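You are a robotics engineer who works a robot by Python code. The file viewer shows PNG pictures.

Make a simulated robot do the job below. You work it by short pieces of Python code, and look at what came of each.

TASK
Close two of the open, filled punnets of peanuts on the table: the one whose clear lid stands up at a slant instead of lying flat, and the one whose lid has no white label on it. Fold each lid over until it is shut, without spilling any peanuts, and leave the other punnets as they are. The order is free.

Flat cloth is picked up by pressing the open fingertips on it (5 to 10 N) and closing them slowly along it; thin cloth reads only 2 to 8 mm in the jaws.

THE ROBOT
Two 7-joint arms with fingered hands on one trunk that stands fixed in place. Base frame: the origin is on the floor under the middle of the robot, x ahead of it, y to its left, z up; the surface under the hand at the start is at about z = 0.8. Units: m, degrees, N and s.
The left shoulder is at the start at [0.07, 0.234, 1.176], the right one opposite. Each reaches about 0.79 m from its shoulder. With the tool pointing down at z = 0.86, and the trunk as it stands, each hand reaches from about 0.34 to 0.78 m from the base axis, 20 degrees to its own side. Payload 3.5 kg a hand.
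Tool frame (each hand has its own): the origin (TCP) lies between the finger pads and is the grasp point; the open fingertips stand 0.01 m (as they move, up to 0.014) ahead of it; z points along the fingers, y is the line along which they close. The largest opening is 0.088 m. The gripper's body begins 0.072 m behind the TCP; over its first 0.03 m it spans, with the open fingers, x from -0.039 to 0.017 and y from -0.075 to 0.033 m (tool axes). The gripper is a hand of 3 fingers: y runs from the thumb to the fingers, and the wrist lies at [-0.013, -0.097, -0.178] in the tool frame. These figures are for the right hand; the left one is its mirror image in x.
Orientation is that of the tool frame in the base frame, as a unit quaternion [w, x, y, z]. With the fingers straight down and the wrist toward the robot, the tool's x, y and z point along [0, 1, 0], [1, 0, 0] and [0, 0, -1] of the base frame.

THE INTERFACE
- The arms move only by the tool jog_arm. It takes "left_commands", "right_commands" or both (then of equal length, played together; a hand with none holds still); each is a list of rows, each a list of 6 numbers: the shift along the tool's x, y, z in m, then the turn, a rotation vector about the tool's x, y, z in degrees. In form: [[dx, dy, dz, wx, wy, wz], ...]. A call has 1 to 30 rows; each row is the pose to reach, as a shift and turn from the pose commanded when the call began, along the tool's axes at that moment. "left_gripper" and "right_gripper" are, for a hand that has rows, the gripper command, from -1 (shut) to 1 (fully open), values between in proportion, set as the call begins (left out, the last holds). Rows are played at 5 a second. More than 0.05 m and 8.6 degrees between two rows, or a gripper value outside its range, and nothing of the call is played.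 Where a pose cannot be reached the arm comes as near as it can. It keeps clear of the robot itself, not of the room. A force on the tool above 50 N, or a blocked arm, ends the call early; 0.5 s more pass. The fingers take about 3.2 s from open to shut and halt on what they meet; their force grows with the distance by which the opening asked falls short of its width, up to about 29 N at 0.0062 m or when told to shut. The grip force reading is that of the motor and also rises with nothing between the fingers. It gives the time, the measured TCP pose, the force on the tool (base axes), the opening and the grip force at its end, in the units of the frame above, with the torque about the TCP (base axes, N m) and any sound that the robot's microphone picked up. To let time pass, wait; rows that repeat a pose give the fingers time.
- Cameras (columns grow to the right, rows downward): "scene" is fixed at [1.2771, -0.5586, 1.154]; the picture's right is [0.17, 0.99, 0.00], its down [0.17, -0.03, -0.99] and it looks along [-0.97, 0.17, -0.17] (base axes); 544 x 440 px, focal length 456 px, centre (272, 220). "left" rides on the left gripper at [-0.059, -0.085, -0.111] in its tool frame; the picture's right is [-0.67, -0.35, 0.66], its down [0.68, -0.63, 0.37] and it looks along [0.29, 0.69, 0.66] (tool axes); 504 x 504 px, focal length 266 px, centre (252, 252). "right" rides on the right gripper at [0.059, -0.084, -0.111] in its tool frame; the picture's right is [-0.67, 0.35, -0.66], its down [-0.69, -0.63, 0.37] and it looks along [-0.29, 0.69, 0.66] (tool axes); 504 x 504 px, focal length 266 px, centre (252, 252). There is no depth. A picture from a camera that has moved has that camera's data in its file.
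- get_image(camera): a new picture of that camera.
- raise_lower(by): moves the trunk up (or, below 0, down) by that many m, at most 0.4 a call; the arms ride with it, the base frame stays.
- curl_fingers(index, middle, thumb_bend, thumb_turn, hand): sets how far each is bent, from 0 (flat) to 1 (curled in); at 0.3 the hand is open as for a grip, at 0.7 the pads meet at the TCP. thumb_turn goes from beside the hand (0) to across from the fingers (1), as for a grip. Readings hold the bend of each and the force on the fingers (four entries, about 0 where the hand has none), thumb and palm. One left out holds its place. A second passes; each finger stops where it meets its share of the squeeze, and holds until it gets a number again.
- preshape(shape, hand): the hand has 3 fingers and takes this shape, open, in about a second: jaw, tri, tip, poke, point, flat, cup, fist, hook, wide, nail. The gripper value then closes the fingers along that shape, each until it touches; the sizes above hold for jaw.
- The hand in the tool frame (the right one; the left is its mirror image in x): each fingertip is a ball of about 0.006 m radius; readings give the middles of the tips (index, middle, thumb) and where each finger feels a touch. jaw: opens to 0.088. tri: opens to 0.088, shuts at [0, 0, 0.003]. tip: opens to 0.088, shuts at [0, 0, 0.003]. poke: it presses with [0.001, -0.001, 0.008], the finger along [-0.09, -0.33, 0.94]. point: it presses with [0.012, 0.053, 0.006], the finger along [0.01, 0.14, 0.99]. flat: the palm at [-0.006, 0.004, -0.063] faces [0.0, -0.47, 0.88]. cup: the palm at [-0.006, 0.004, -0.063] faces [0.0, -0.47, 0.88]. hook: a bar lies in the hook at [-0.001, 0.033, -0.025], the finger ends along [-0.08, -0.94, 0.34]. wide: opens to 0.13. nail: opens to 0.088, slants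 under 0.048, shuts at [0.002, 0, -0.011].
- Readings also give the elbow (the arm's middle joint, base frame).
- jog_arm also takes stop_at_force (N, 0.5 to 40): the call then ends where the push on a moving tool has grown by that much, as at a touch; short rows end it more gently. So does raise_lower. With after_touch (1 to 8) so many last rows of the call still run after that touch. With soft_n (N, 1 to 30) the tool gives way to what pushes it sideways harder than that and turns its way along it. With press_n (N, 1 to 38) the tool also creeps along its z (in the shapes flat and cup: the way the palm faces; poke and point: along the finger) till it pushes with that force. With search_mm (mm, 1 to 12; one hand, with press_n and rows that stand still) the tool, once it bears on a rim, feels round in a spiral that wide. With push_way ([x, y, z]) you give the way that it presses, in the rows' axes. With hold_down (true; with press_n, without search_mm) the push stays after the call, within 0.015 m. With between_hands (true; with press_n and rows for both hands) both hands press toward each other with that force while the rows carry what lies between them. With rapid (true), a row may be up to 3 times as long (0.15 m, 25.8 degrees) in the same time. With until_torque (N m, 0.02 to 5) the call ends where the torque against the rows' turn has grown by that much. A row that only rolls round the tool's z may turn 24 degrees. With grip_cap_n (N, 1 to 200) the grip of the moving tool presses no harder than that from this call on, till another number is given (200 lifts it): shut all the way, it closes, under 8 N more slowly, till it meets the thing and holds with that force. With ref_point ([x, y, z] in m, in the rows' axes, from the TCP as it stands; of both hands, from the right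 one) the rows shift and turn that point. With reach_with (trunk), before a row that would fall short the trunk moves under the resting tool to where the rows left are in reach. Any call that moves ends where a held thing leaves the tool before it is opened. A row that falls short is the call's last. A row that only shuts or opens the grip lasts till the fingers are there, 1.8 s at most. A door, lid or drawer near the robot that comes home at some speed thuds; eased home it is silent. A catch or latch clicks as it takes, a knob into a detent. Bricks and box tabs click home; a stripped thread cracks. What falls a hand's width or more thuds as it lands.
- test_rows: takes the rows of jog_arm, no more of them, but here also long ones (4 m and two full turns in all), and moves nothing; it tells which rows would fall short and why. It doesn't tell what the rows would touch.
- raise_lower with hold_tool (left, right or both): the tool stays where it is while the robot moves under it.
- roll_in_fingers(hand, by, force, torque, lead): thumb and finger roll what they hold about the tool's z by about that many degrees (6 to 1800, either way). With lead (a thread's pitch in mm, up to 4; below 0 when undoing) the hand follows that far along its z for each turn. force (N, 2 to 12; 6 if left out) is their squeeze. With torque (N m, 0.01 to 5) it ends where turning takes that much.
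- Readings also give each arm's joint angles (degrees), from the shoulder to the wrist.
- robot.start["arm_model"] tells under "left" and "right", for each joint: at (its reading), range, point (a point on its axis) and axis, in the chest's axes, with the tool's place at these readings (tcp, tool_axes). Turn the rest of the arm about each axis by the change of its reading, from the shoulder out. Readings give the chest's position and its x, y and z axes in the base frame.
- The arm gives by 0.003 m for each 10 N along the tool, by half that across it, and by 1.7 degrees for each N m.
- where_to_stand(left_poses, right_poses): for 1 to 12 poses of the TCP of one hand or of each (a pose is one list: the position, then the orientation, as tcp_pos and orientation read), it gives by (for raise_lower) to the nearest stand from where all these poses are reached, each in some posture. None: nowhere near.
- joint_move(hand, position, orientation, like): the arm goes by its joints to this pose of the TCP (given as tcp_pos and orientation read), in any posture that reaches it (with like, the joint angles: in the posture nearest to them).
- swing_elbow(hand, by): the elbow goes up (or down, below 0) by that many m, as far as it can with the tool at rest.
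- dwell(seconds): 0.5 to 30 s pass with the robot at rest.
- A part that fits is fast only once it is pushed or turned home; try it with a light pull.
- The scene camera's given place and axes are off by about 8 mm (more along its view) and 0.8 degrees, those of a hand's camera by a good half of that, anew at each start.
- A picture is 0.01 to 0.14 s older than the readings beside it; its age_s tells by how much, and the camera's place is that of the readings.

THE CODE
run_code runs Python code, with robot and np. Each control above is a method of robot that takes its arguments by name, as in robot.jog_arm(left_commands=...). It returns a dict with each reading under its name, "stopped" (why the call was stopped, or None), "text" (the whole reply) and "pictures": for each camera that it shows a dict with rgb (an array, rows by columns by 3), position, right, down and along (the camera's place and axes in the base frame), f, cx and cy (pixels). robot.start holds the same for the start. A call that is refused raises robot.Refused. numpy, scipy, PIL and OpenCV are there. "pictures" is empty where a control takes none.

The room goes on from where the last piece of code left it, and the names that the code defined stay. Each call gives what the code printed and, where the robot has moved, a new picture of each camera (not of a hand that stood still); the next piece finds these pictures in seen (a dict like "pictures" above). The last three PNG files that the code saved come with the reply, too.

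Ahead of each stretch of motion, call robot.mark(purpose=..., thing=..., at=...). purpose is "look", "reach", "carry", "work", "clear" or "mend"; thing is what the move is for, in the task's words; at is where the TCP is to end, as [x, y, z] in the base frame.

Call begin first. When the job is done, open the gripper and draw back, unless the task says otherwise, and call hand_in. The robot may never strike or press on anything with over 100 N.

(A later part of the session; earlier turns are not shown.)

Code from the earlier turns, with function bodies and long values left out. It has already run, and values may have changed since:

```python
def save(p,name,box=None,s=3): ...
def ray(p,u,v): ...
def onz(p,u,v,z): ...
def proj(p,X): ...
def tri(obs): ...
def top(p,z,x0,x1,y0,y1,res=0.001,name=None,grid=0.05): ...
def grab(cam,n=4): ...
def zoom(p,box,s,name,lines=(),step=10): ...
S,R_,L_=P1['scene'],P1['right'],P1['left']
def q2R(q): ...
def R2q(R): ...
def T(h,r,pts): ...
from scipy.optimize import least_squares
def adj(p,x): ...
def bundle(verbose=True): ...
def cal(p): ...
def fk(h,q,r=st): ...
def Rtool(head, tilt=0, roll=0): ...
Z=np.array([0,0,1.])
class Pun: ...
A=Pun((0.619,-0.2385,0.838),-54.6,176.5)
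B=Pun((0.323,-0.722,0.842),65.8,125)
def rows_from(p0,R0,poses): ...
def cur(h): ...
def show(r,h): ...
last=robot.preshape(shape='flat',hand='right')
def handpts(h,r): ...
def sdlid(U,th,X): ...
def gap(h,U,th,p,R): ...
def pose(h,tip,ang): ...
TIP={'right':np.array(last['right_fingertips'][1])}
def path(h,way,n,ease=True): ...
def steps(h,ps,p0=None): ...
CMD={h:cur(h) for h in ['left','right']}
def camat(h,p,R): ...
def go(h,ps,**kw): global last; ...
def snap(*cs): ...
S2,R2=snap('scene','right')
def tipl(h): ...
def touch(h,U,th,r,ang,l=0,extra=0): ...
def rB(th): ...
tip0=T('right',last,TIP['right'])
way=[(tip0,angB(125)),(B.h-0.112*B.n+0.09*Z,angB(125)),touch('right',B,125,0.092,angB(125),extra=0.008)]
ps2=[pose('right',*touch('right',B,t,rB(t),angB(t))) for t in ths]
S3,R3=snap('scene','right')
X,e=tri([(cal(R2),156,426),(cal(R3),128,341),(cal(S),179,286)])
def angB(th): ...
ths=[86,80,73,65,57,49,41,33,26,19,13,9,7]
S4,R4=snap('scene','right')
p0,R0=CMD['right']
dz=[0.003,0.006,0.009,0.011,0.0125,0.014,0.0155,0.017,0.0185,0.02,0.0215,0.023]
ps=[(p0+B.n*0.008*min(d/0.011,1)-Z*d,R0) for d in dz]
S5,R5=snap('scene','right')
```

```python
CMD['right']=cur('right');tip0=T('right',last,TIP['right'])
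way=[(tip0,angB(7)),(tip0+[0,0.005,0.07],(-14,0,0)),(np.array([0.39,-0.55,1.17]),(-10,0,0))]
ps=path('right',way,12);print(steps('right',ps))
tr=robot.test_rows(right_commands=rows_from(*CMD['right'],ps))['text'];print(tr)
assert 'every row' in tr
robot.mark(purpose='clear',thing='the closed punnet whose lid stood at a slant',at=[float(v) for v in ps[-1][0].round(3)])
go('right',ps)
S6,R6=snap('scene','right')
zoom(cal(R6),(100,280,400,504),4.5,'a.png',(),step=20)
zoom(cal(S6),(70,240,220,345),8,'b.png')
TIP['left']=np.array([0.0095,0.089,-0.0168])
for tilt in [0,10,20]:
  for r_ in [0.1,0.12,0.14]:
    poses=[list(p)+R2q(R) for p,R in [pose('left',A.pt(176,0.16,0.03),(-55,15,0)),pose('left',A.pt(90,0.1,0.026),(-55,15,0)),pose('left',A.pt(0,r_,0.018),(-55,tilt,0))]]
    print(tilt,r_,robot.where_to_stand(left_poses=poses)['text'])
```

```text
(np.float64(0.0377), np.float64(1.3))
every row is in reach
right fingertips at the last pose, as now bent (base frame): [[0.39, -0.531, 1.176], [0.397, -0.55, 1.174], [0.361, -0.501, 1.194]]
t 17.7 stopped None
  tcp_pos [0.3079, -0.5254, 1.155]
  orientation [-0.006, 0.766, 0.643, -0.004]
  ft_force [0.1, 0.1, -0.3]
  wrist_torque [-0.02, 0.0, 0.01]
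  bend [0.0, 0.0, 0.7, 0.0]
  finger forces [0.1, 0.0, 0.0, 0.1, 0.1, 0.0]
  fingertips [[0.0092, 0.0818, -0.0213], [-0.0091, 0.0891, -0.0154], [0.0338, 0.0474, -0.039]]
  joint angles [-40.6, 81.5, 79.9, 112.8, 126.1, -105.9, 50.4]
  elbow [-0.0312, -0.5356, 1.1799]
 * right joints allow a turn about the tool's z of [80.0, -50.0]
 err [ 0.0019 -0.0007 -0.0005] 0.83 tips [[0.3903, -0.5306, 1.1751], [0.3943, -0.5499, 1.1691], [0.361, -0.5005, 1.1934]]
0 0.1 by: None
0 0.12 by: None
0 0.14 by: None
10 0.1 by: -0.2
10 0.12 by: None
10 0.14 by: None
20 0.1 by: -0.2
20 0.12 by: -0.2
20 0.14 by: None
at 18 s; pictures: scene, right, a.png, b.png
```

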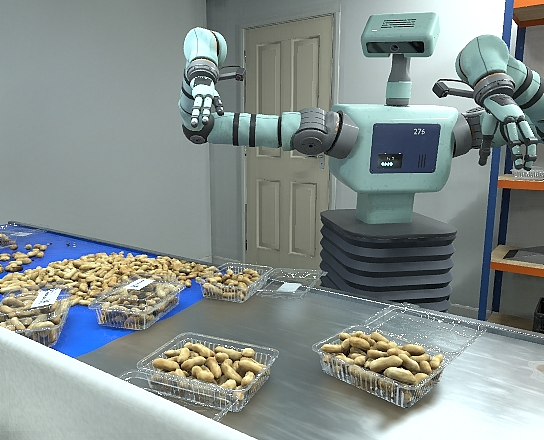

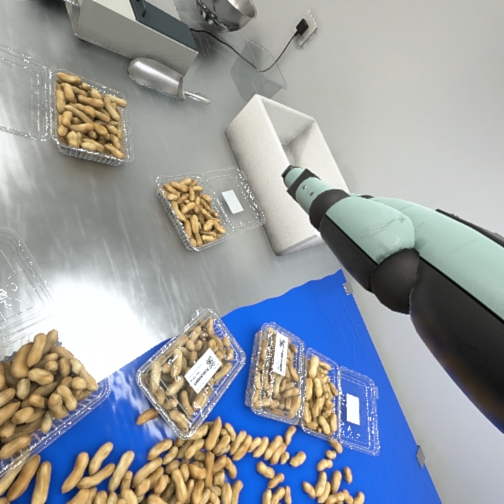

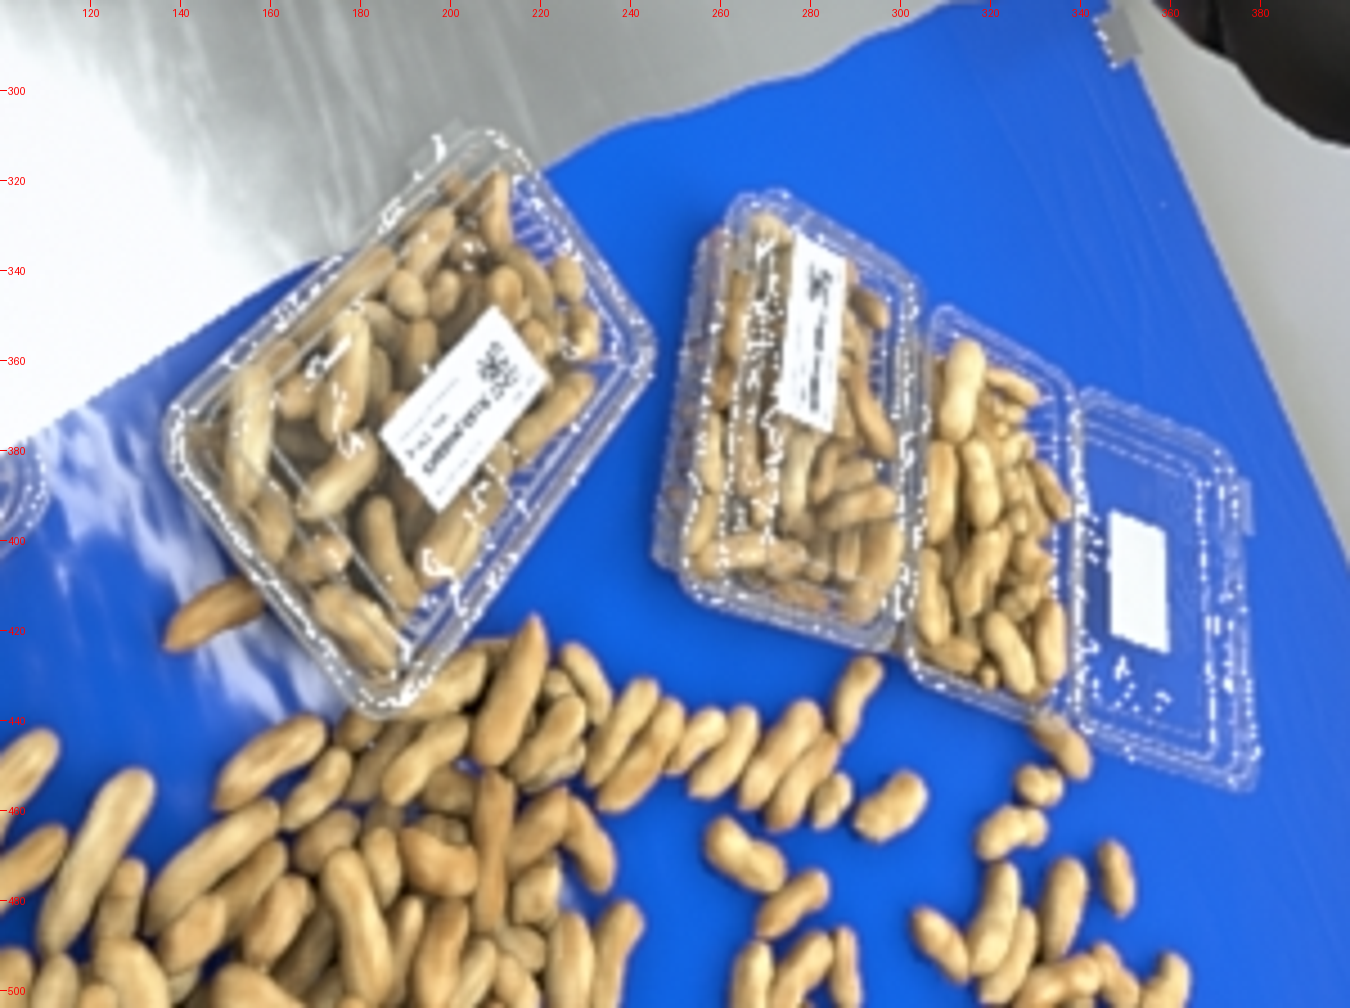

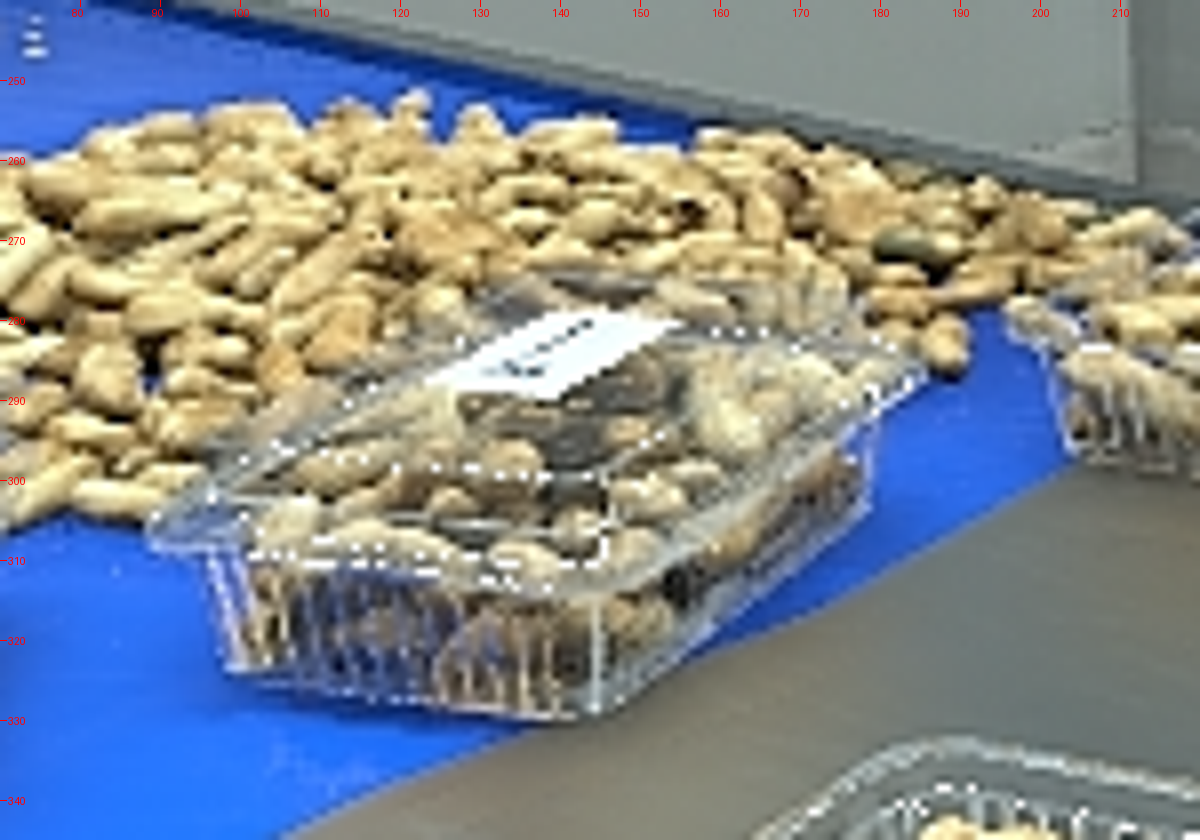

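```python
robot.mark(purpose='reach',thing='the punnet lid with no white label',at=[float(v) for v in pose('left',A.pt(176,0.115,0.028),(-55,12,-8))[0].round(3)])
last=robot.preshape(shape='flat',hand='left')
last=robot.raise_lower(by=-0.2);print(last['text'])
S7,L7,R7=snap('scene','left','right')
zoom(cal(L7),(0,0,504,504),2.5,'a.png',A.lines(),step=50)
zoom(cal(S7),(280,200,544,420),5,'b.png',A.lines()+tipl('left'))
```

```text
time: 21.6
left_tcp_pos: [0.5562, -0.0496, 0.9106]
left_orientation: [0.0, 0.708, 0.706, 0.0]
left_ft_force: [0.9, -0.3, -0.3]
left_wrist_torque: [0.0, 0.0, 0.02]
left_grip_width: 0.0
left_grasp_force: 0.0
left_shape: flat
left_bend: [0.0, 0.0, 0.7, 0.0]
left_finger forces: [0.1, 0.0, 0.1, 0.0, 0.0, 0.1]
left_fingertips: [[-0.0085, 0.0788, -0.0181], [0.009, 0.0885, -0.0167], [-0.0339, 0.0479, -0.0396]]
left_joint angles: [137.4, 39.4, -75.9, 99.7, 115.0, -113.0, 127.1]
left_elbow: [0.4366, 0.2523, 1.067]
right_tcp_pos: [0.3065, -0.5261, 0.9571]
right_orientation: [-0.005, 0.765, 0.644, -0.003]
right_ft_force: [0.3, -0.4, -0.4]
right_wrist_torque: [-0.01, 0.0, -0.01]
right_grip_width: 0.0
right_grasp_force: 0.1
right_shape: flat
right_bend: [0.0, 0.0, 0.7, 0.0]
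right_finger forces: [0.0, 0.0, 0.0, 0.1, 0.0, 0.0]
right_fingertips: [[0.0092, 0.0818, -0.0213], [-0.0091, 0.0891, -0.0154], [0.0338, 0.0474, -0.039]]
right_joint angles: [-58.6, 62.4, 113.2, 116.0, 141.8, -99.1, 37.2]
right_elbow: [-0.0364, -0.4869, 0.9906]
trunk travel left (down, up): [-0.038, 0.417]
chest position: [0.1037, -0.0022, 0.933]
chest axes: [[0.8987, 0.0007, -0.4385], [0.0, 1.0, 0.0017], [0.4385, -0.0015, 0.8987]]
at 22 s; pictures: scene, right, left, a.png, b.png
```

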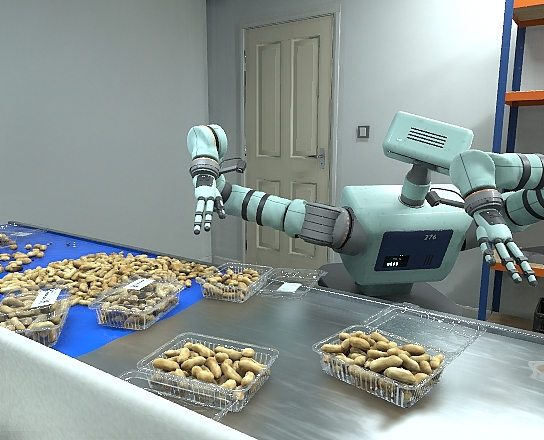

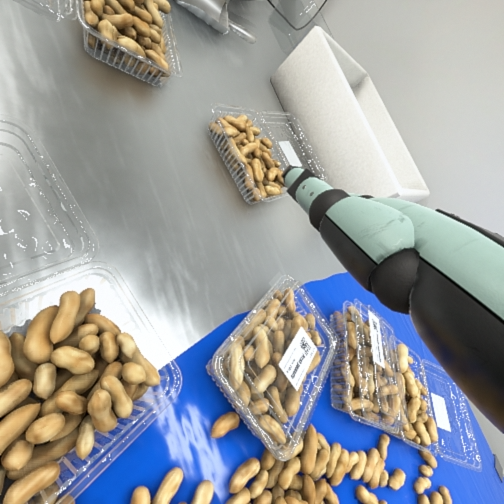

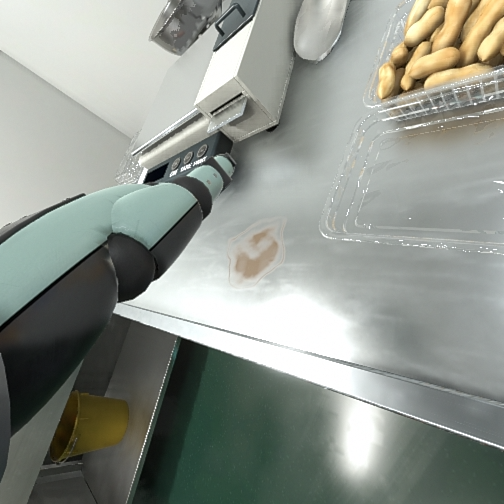

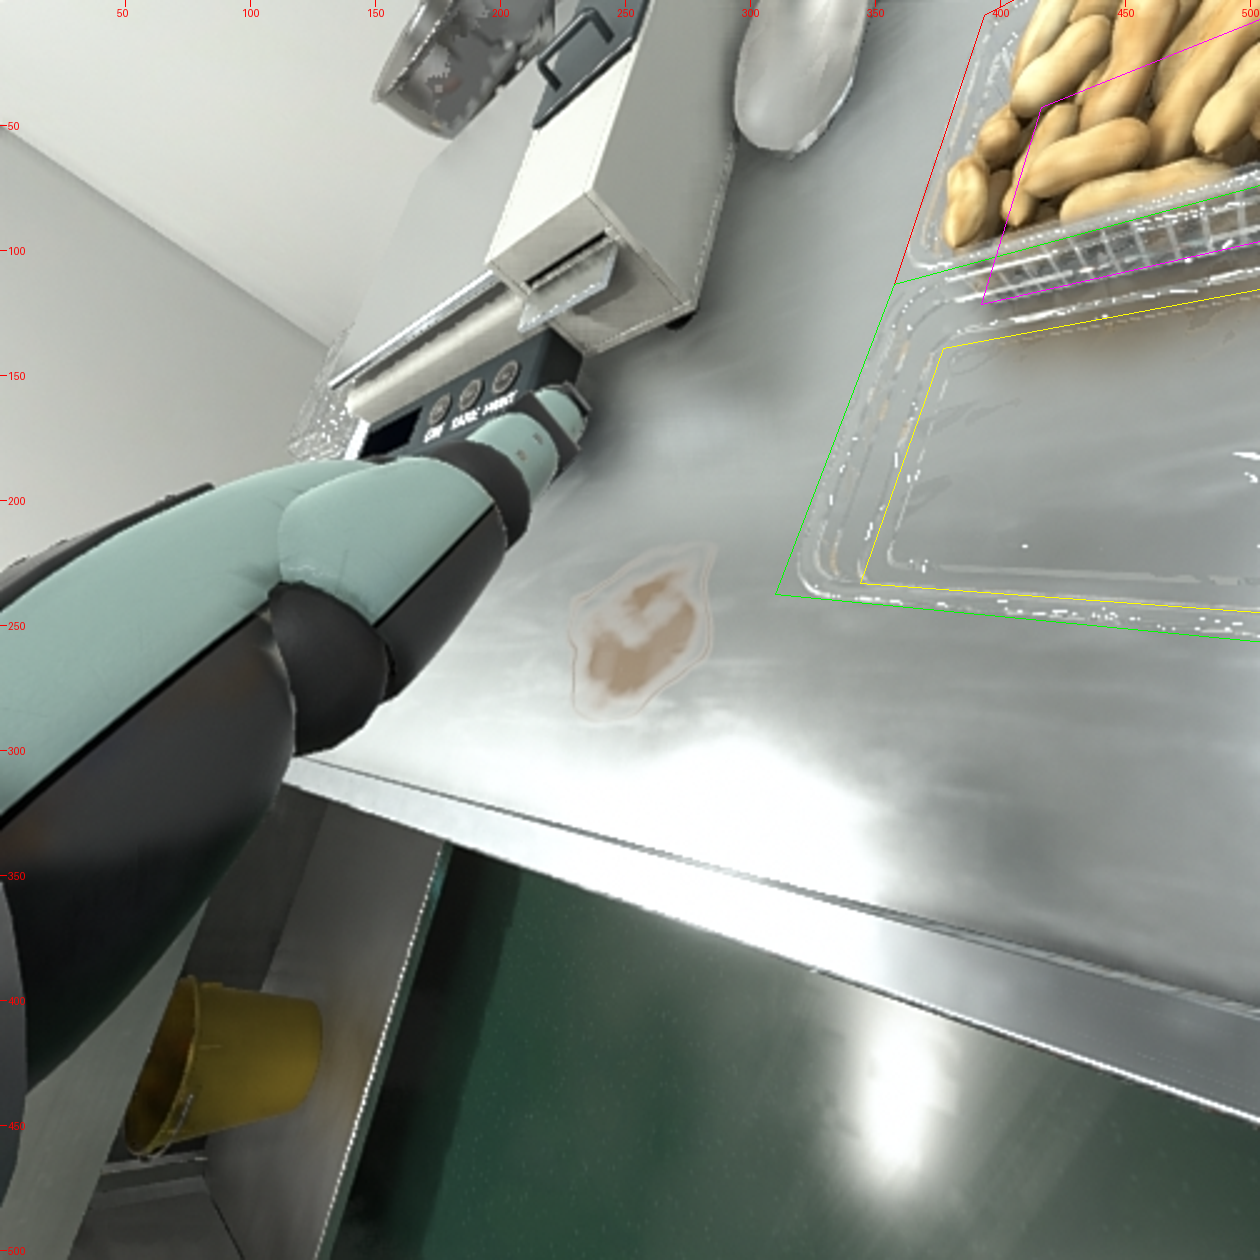

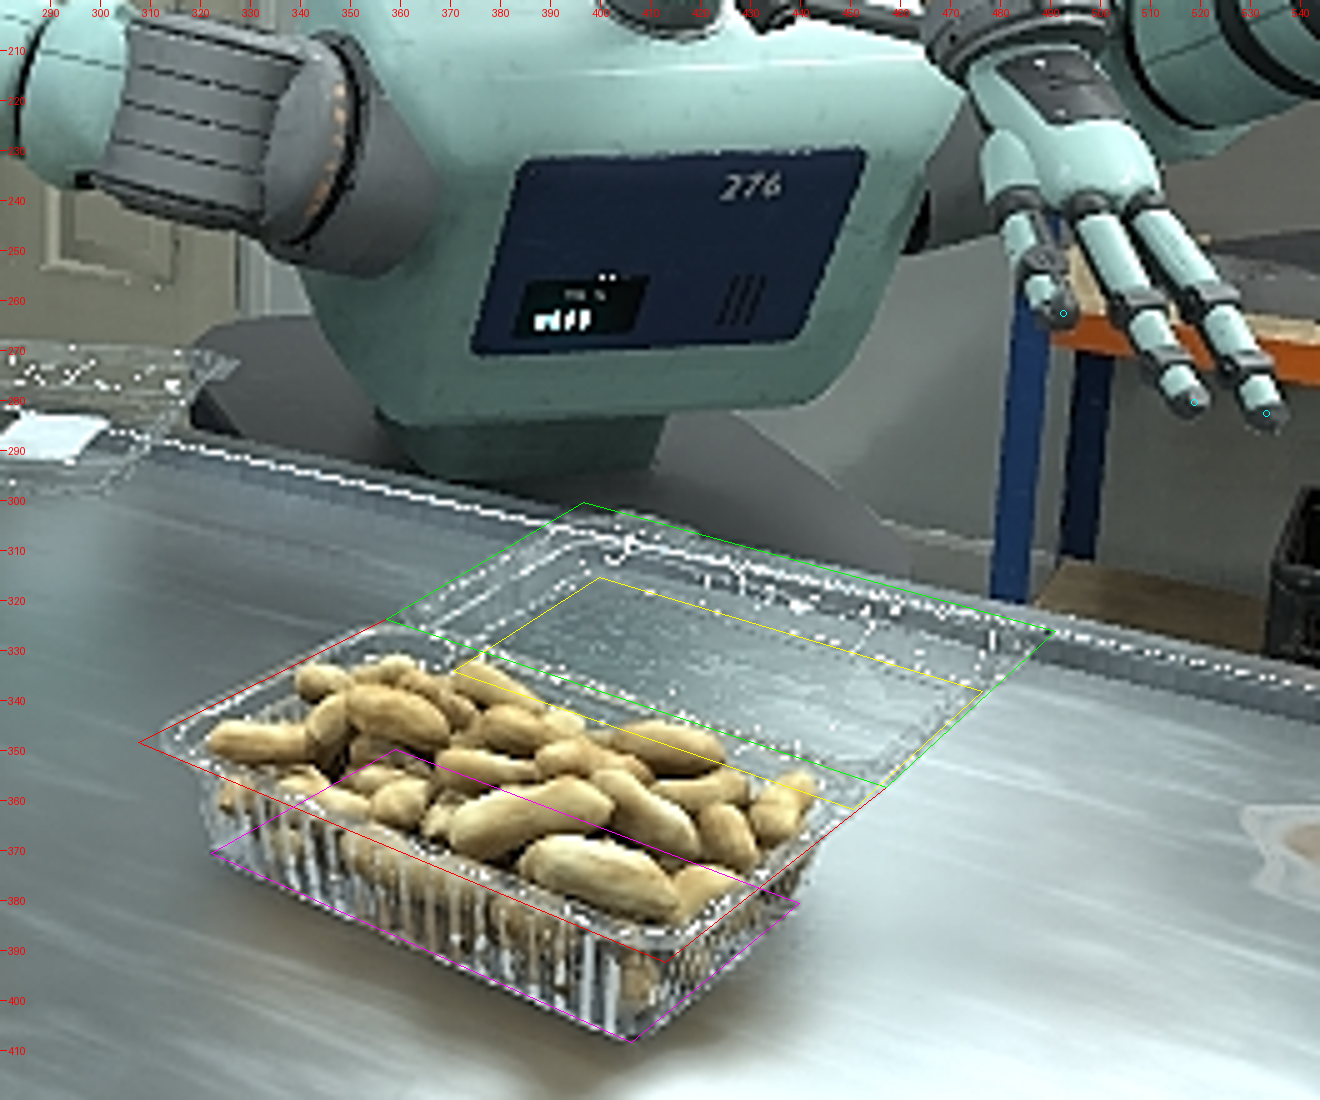

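```python
def cen(p,box):
    im=p['rgb'][box[1]:box[3],box[0]:box[2]].astype(float);m=(im[...,0]-im[...,2])/(im.sum(-1)/3)>0.2
    v,u=np.nonzero(m);return u.mean()+box[0]+.5,v.mean()+box[1]+.5
o=[(cal(L7),*cen(L7,(225,215,290,292))),(cal(L_),*cen(L_,(300,265,360,320))),(cal(R_),*cen(R_,(60,40,120,95)))]
print('stain',tri(o))
# lip lines: horizontal line (offset, heading, z) from several views
def line(obs):
    def res(x):
        nn=np.array([np.cos(x[1]),np.sin(x[1]),0]);return [onz(cal(p),u,v,x[2])@nn-x[0] for p,u,v in obs]
    s=least_squares(res,[0.4,-0.8,0.81]);return s.x.round(4),s.fun.round(4)
print('outer',line([(L7,114,313),(L7,503,449),(S,391,305.3),(S,543,337),(L_,500,420)]))
print('inner',line([(L7,120,304),(L7,503,405),(S,543,345),(S,340,301),(L_,500,399)]))
TIP['left']=np.array(last['left_fingertips'][1]);CMD['left']=cur('left');tip0=T('left',last,TIP['left'])
def angA(th): return (-54.6,15-7*min(th/176,1),-2)
def nz(n_,z,l=0.008): return A.h*[1,1,0]+A.n*n_+Z*z+A.a*l
way=[(tip0,(0,0,0)),(nz(-0.152,0.885,0.035),(-44,7,-2)),(nz(-0.152,0.835),angA(176)),(nz(-0.146,0.816),angA(176))]
ps=path('left',way,14);print(steps('left',ps))
P,Rr,N=handpts('left',last)
for q in ps+[pose('left',nz(x,0.815),angA(176)) for x in [-0.13,-0.12,-0.115,-0.11,-0.105]]:
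    W=q[0]+P@q[1].T;print((q[0]+q[1]@TIP['left']).round(3),gap('left',A,176.5,*q),'low',(W[:,2]-Rr).min().round(4),'low rest',(W[42:,2]-Rr[42:]).min().round(4))
arc=[pose('left',*touch('left',A,t,0.1,angA(t),0.008)) for t in [165,150,130,110,90,70,50,30,15,0]]+[pose('left',A.pt(0,0.105,0.015,0.008),angA(0))]
print(robot.test_rows(left_commands=rows_from(*CMD['left'],ps+arc))['text'])
```

```text
stain (array([ 0.68108825, -0.0157471 ,  0.8079689 ]), [array([-1. , -0.8]), array([0.1, 1. ]), array([0.5, 0.8])])
outer (array([ 0.3857, -0.7825,  0.8037]), array([ 0.0007, -0.0017,  0.0016, -0.0015,  0.001 ]))
inner (array([ 0.4072, -0.7794,  0.7971]), array([ 0.0012, -0.0015, -0.0017,  0.0018,  0.0003]))
(np.float64(0.0158), np.float64(7.3))
[ 0.637 -0.046  0.926] (0.0788, 'index0.00') low 0.9196 low rest 0.9422
[ 0.626 -0.052  0.923] (0.074, 'index0.00') low 0.917 low rest 0.939
[ 0.613 -0.06   0.919] (0.0699, 'index0.00') low 0.9128 low rest 0.9342
[ 0.599 -0.069  0.913] (0.0643, 'middle0.00') low 0.907 low rest 0.9277
[ 0.584 -0.078  0.906] (0.0575, 'middle0.00') low 0.8995 low rest 0.9195
[ 0.572 -0.086  0.897] (0.0495, 'middle0.00') low 0.8905 low rest 0.91
[ 0.561 -0.093  0.887] (0.0408, 'middle0.00') low 0.8806 low rest 0.8996
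[ 0.552 -0.099  0.875] (0.0312, 'middle0.00') low 0.8686 low rest 0.8873
[ 0.544 -0.104  0.86 ] (0.0221, 'middle0.00') low 0.8538 low rest 0.8722
[ 0.539 -0.107  0.846] (0.0183, 'middle0.00') low 0.8395 low rest 0.8578
[ 0.537 -0.11   0.834] (0.0187, 'middle0.00') low 0.8281 low rest 0.8463
[ 0.538 -0.112  0.826] (0.0212, 'middle0.00') low 0.8198 low rest 0.838
[ 0.539 -0.114  0.82 ] (0.0239, 'middle0.00') low 0.8137 low rest 0.8319
[ 0.541 -0.115  0.816] (0.0233, 'middle0.00') low 0.8098 low rest 0.828
[ 0.55  -0.128  0.815] (0.0095, 'middle0.00') low 0.8088 low rest 0.827
[ 0.556 -0.136  0.815] (0.0031, 'middle0.05') low 0.8088 low rest 0.827
[ 0.559 -0.14   0.815] (-0.0, 'middle0.10') low 0.8088 low rest 0.827
[ 0.562 -0.144  0.815] (-0.003, 'middle0.15') low 0.8088 low rest 0.827
[ 0.565 -0.148  0.815] (-0.0055, 'middle0.20') low 0.8088 low rest 0.827
every row is in reach
left fingertips at the last pose, as now bent (base frame): [[0.668, -0.322, 0.851], [0.689, -0.319, 0.852], [0.627, -0.308, 0.865]]
at 22 s; pictures: scene
```

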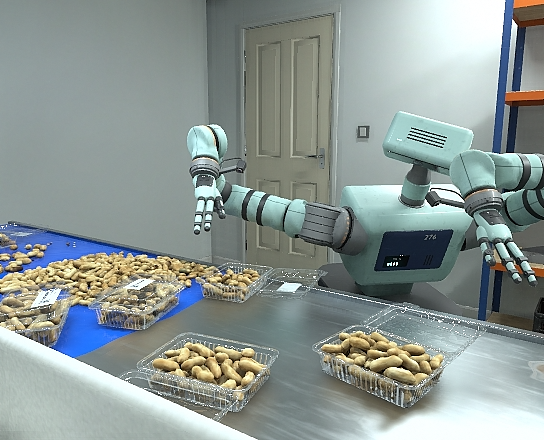

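```python
def angA(th): return (-54.6,13,-2)
way=[(tip0,(0,0,0)),(nz(-0.152,0.885,0.035),(-42,10,-2)),(nz(-0.151,0.838),angA(176)),(nz(-0.142,0.819),angA(176))]
ps=path('left',way,15);print(steps('left',ps),min(gap('left',A,176.5,*q) for q in ps))
arc=[pose('left',*touch('left',A,t,0.1,angA(t),0.008)) for t in [165,150,130,110,90,70,50,30,15,0]]+[pose('left',A.pt(0,0.11,0.015,0.008),angA(0))]
print(robot.test_rows(left_commands=rows_from(*CMD['left'],ps+arc))['text'])
go('left',ps)
S8,L8=snap('scene','left')
zoom(cal(L8),(0,0,504,504),2.5,'a.png',A.lines()+tipl('left'),step=50)
zoom(cal(S8),(360,250,544,380),7,'b.png',A.lines()+tipl('left'))
```

```text
(np.float64(0.015), np.float64(6.5)) (0.0168, 'middle0.00')
every row is in reach
left fingertips at the last pose, as now bent (base frame): [[0.671, -0.326, 0.851], [0.692, -0.323, 0.852], [0.63, -0.312, 0.866]]
t 25.8 stopped None
  tcp_pos [0.4873, -0.0571, 0.7839]
  orientation [0.113, 0.942, 0.316, 0.023]
  ft_force [-1.1, -0.3, -0.1]
  wrist_torque [0.02, -0.01, 0.0]
  bend [0.01, 0.0, 0.7, 0.0]
  finger forces [0.0, 0.0, 0.0, 0.0, 0.0, 0.0]
  fingertips [[-0.0098, 0.0783, -0.0176], [0.009, 0.0885, -0.0167], [-0.0339, 0.0479, -0.0396]]
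  joint angles [97.3, 47.4, -60.0, 129.2, 71.9, -78.5, 76.1]
  elbow [0.444, 0.3438, 0.8878]
 * left joints allow a turn about the tool's z of [140.0, -60.0]
 err [0.0012 0.0007 0.0008] 0.47 tips [[0.5236, -0.1202, 0.8191], [0.5448, -0.117, 0.82], [0.4839, -0.1067, 0.8343]]
at 26 s; pictures: scene, left, a.png, b.png
```

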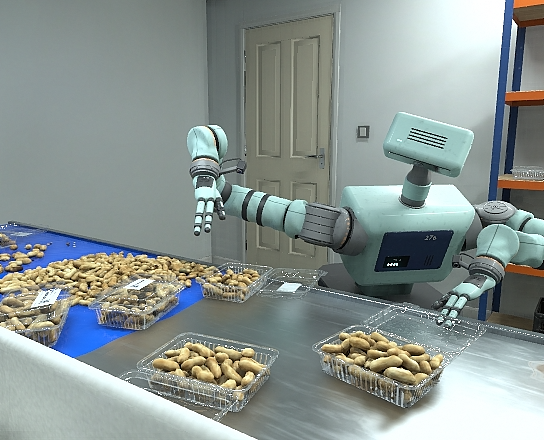

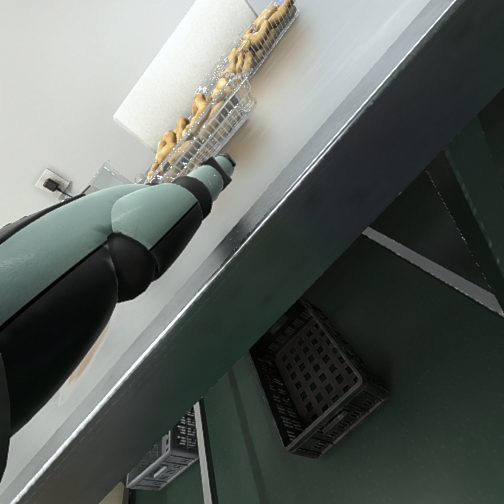

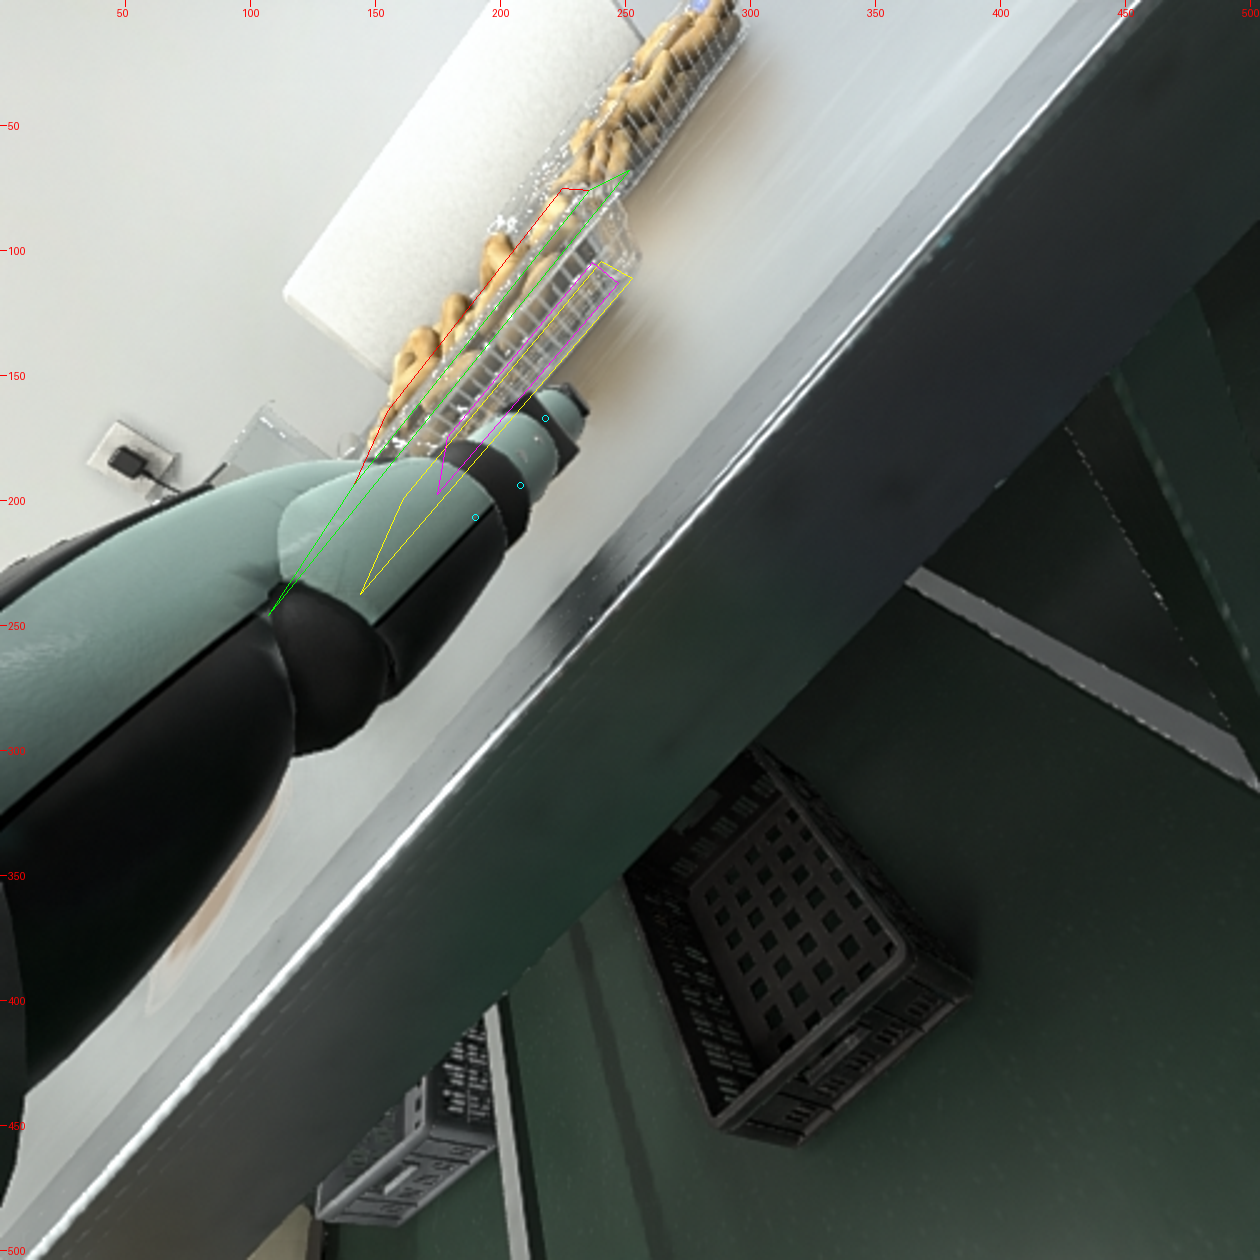

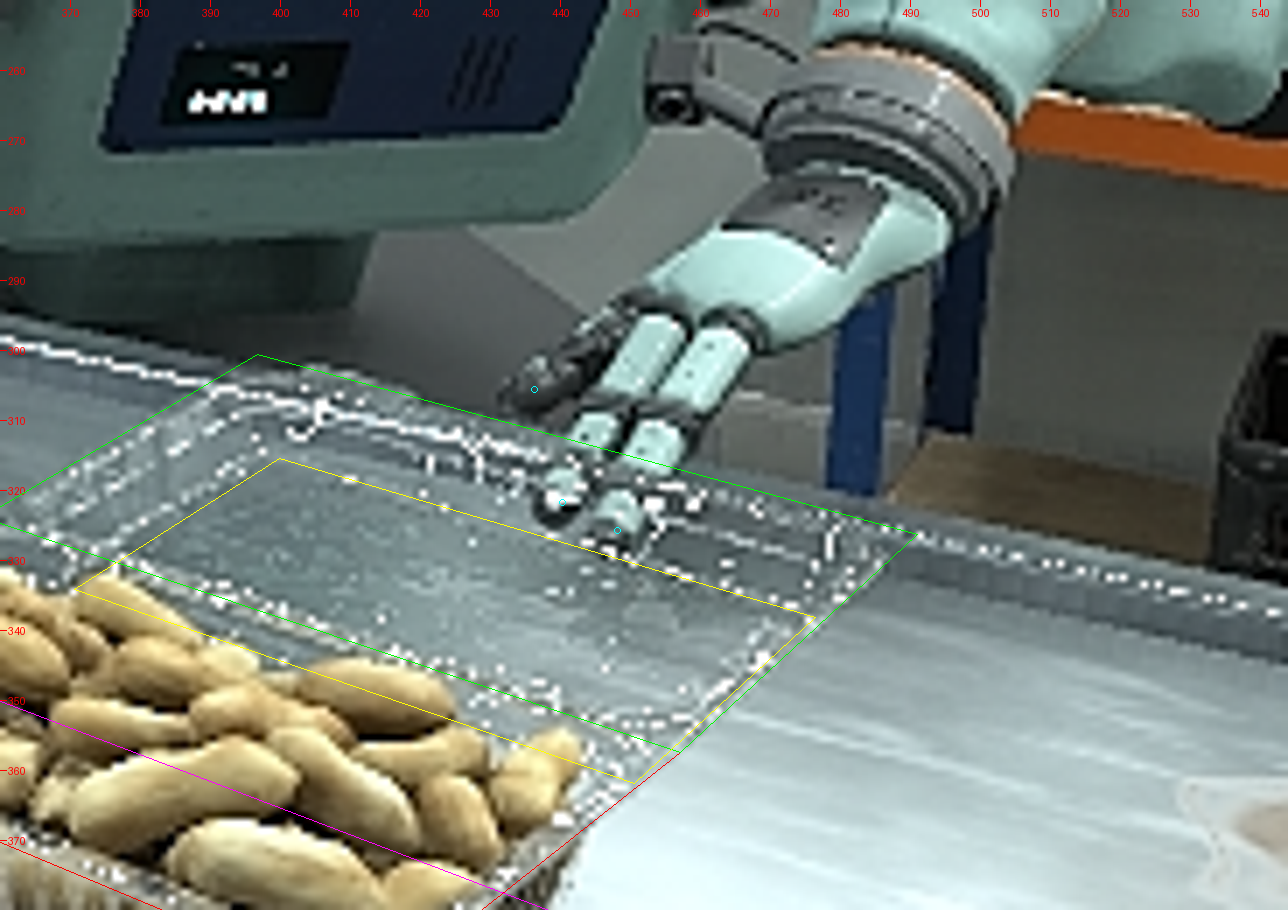

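```python
CMD['left']=cur('left');an=angA(0)
ps=[pose('left',nz(-0.134,0.818),an),pose('left',nz(-0.124,0.817),an),pose('left',nz(-0.115,0.818),an)]
for t,r_ in [(171,0.108),(165,0.104),(158,0.101),(150,0.1),(142,.1),(134,.1),(126,.1),(118,.1),(110,.1),(102,.1),(96,.1),(92,.1)]:
    ps.append(pose('left',*touch('left',A,t,r_,an,0.008)));w=ps[-1][0]+ps[-1][1]@TIP['left'];print(t,((w-A.h)@A.n).round(4),w[2].round(4),gap('left',A,t,*ps[-1]))
tr=robot.test_rows(left_commands=rows_from(*CMD['left'],ps))['text'];assert 'every row' in tr,tr
robot.mark(purpose='work',thing='fold the unlabelled punnet lid shut',at=[float(v) for v in pose('left',A.pt(0,0.1,0.025,0.008),an)[0].round(3)])
go('left',ps)
S9,L9=snap('scene','left')
zoom(cal(L9),(100,0,450,350),3.5,'a.png',A.lines(92)+tipl('left'),step=50)
zoom(cal(S9),(290,200,520,420),5.5,'b.png',A.lines(92)+tipl('left'))
```

```text
171 -0.1115 0.8245 (0.0001, 'middle0.15')
165 -0.1083 0.8355 (0.0001, 'middle0.20')
158 -0.1047 0.8485 (0.0001, 'middle0.20')
150 -0.1002 0.8645 (0.0001, 'middle0.20')
142 -0.095 0.8789 (0.0, 'middle0.00')
134 -0.0883 0.8917 (0.0, 'middle0.00')
126 -0.08 0.9035 (0.0, 'middle0.00')
118 -0.0701 0.914 (0.0, 'middle0.00')
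110 -0.0589 0.923 (0.0, 'middle0.00')
102 -0.0465 0.9304 (0.0, 'middle0.00')
96 -0.0366 0.9347 (0.0, 'middle0.00')
92 -0.0297 0.937 (0.0, 'middle0.00')
t 29.2 stopped None
  tcp_pos [0.5512, -0.1483, 0.9011]
  orientation [0.109, 0.944, 0.312, 0.021]
  ft_force [-0.1, 0.2, 0.1]
  wrist_torque [-0.02, 0.02, -0.02]
  bend [0.0, 0.0, 0.7, 0.0]
  finger forces [0.0, 0.1, 0.0, 0.1, 0.0, 0.0]
  fingertips [[-0.0098, 0.0783, -0.0176], [0.009, 0.0885, -0.0167], [-0.0339, 0.0479, -0.0396]]
  joint angles [117.2, 33.0, -56.8, 98.6, 89.4, -79.8, 64.2]
  elbow [0.4666, 0.2427, 0.966]
 * left joints allow a turn about the tool's z of [100.0, -100.0]
 err [ 0.     0.001 -0.   ] 0.36 tips [[0.5871, -0.2119, 0.9357], [0.6083, -0.2089, 0.9365], [0.5476, -0.1982, 0.9512]]
at 29 s; pictures: scene, left, a.png, b.png
```

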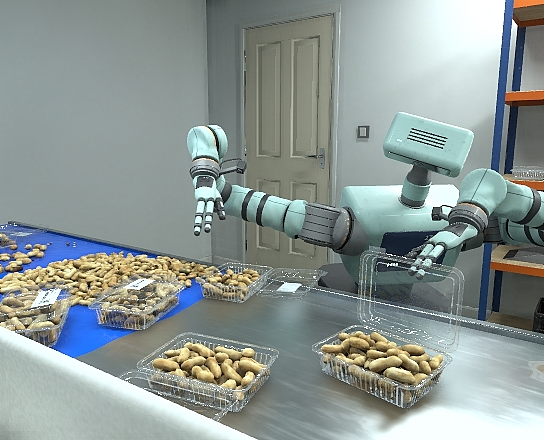

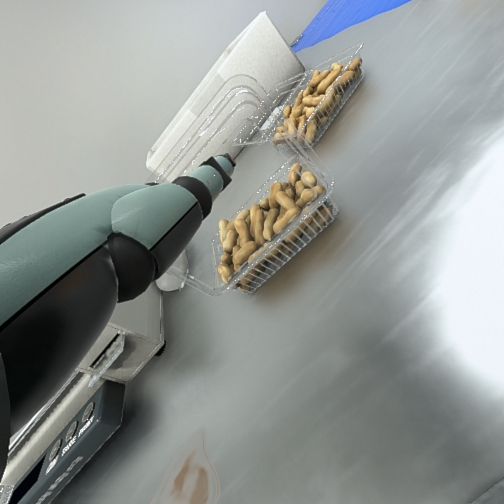

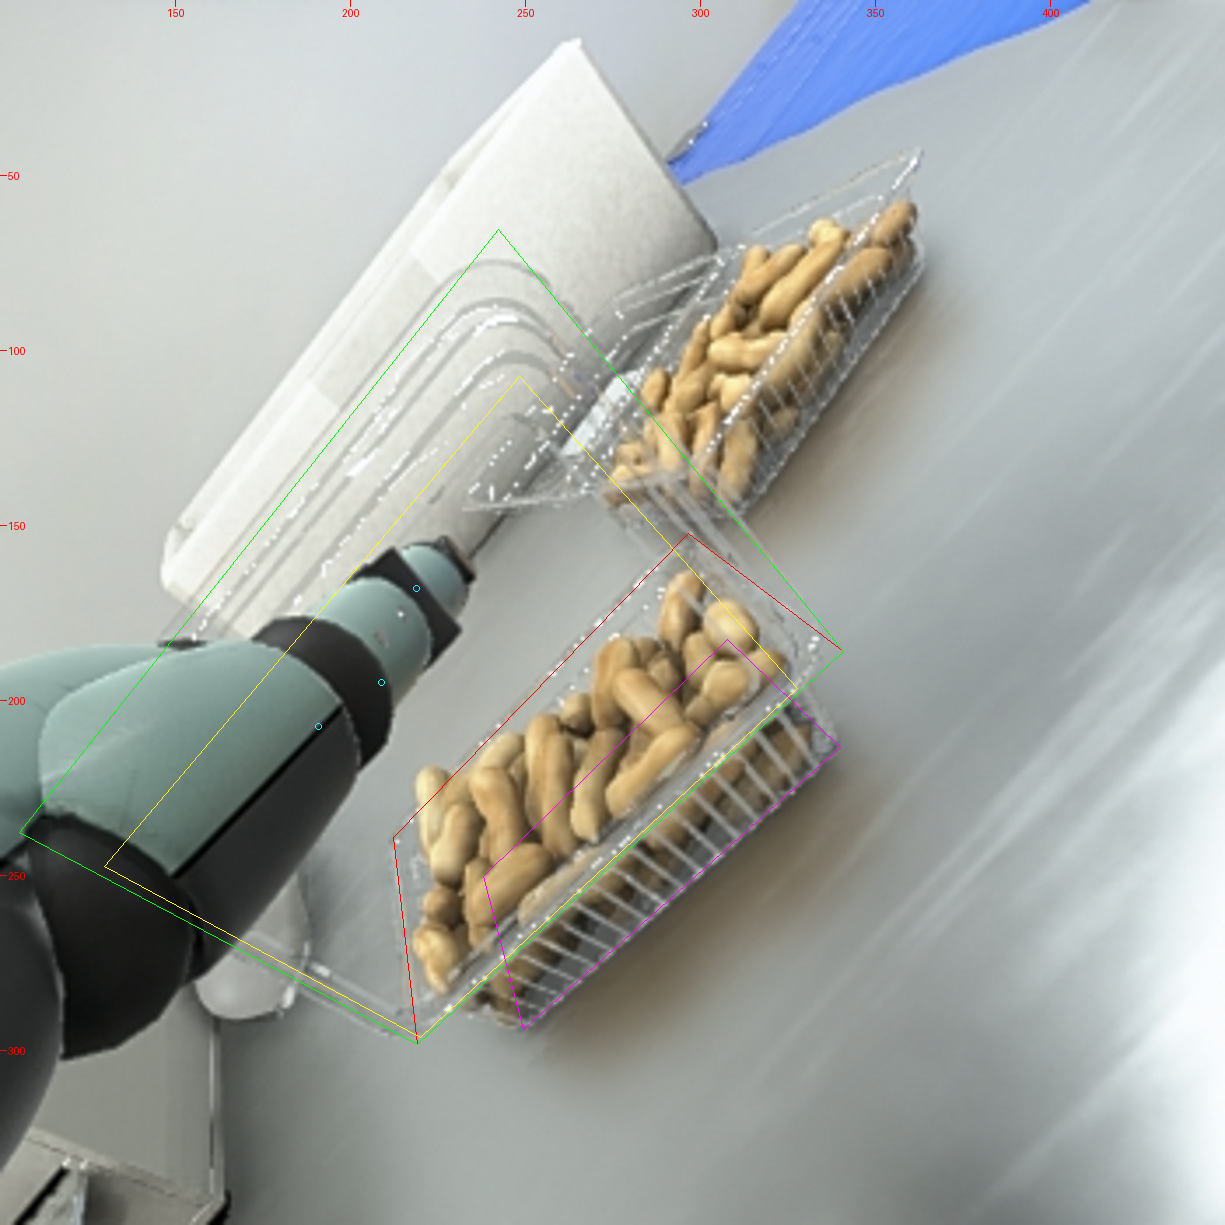

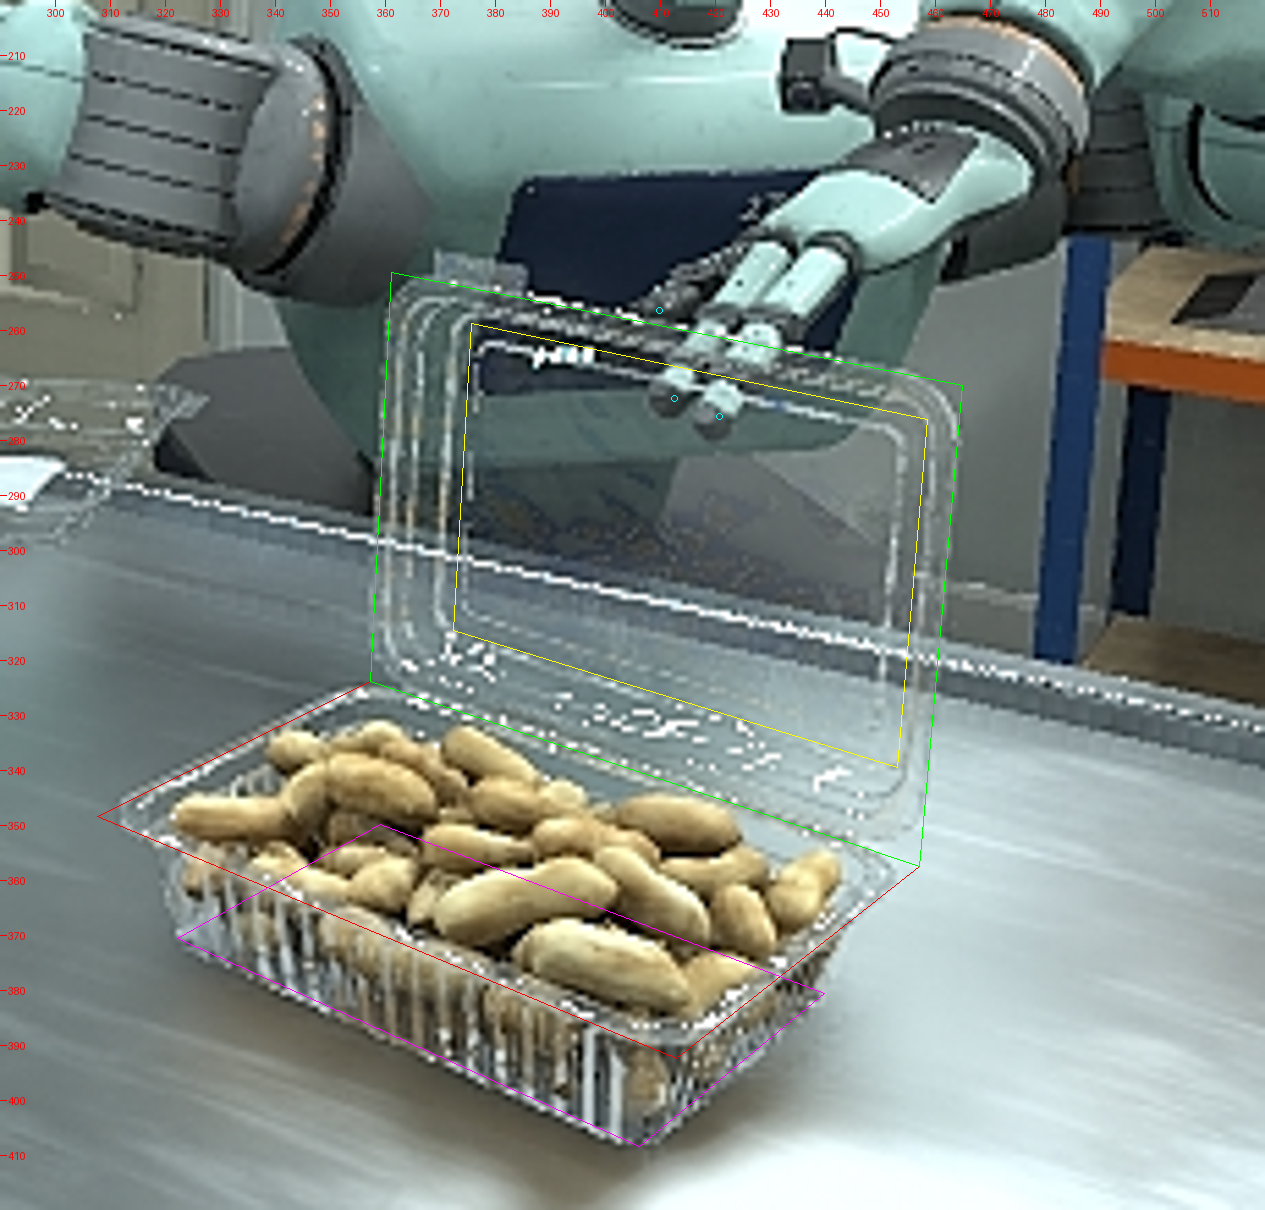

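```python
CMD['left']=cur('left')
ps=[pose('left',A.pt(t,0.1,0.026,0.008),(-54.6,13-2*(1-t/92),-2)) for t in [88,82,75,67,59,51,43,35,27,20,14,9,6]]
tr=robot.test_rows(left_commands=rows_from(*CMD['left'],ps+[(ps[-1][0]-0.023*Z+0.003*A.n,ps[-1][1])]))['text'];assert 'every row' in tr,tr
go('left',ps)
if last['stopped'] is None and np.linalg.norm(last['left_ft_force'])<2.5 and max(last['left_finger forces'])<1:
    CMD['left']=cur('left');p0,R0=CMD['left']
    dz=[0.003,0.006,0.009,0.011,0.0125,0.014,0.0155,0.017,0.0185,0.02,0.0215]
    go('left',[(p0+A.n*0.002*min(d/0.009,1)-Z*d,R0) for d in dz],stop_at_force=5)
S10,L10,R10=snap('scene','left','right')
zoom(cal(L10),(130,60,400,330),4.5,'a.png',(),step=50)
zoom(cal(S10),(300,280,500,420),7,'b.png',tipl('left'))
```

```text
t 32.2 stopped None
  tcp_pos [0.6245, -0.2531, 0.8382]
  orientation [0.096, 0.946, 0.31, 0.016]
  ft_force [0.5, -0.6, -0.3]
  wrist_torque [0.01, -0.01, 0.02]
  bend [0.0, 0.0, 0.7, 0.0]
  finger forces [0.0, 0.1, 0.1, 0.0, 0.0, 0.0]
  fingertips [[-0.0106, 0.0808, -0.0193], [0.009, 0.0885, -0.0167], [-0.0339, 0.0479, -0.0396]]
  joint angles [118.4, 9.1, -58.5, 58.2, 83.3, -67.0, 41.0]
  elbow [0.4491, 0.1252, 0.9386]
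 * left joints allow a turn about the tool's z of [30.0, -30.0]
 err [ 0.0007 -0.0016 -0.0029] 0.41 tips [[0.6613, -0.3198, 0.8729], [0.6819, -0.3148, 0.8713], [0.6215, -0.3041, 0.8872]]
t 34.2 stopped stopped in row 7 (left hand): the force on the tool changed by as much as was asked; the commanded pose now lies on the row's line, as far along as the tool got
  tcp_pos [0.6256, -0.2553, 0.8283]
  orientation [0.104, 0.945, 0.31, 0.019]
  ft_force [0.7, 0.3, 2.5]
  wrist_torque [-0.17, -0.19, 0.0]
  bend [0.0, 0.0, 0.7, 0.0]
  finger forces [0.1, 2.9, 0.0, 0.1, 0.0, 0.1]
  fingertips [[-0.0095, 0.0822, -0.0233], [0.0083, 0.09, -0.0177], [-0.0339, 0.0479, -0.0396]]
  joint angles [117.0, 8.8, -59.0, 58.7, 81.1, -65.1, 41.1]
  elbow [0.4484, 0.1242, 0.9292]
 * left_touch [None, [0.0091, 0.0901, -0.0141], None]
 * left joints allow a turn about the tool's z of [30.0, -30.0]
 * heard click
 * stopped in row 7 (left hand) the force on the tool changed by as much as was asked; the commanded pose now lies on the row's line, as far along as the tool got
 err [-0.0001 -0.0006  0.0116] 0.99 tips [[0.6634, -0.3212, 0.8685], [0.6829, -0.3179, 0.8641], [0.6221, -0.3056, 0.878]]
at 34 s; pictures: scene, left, a.png, b.png
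```

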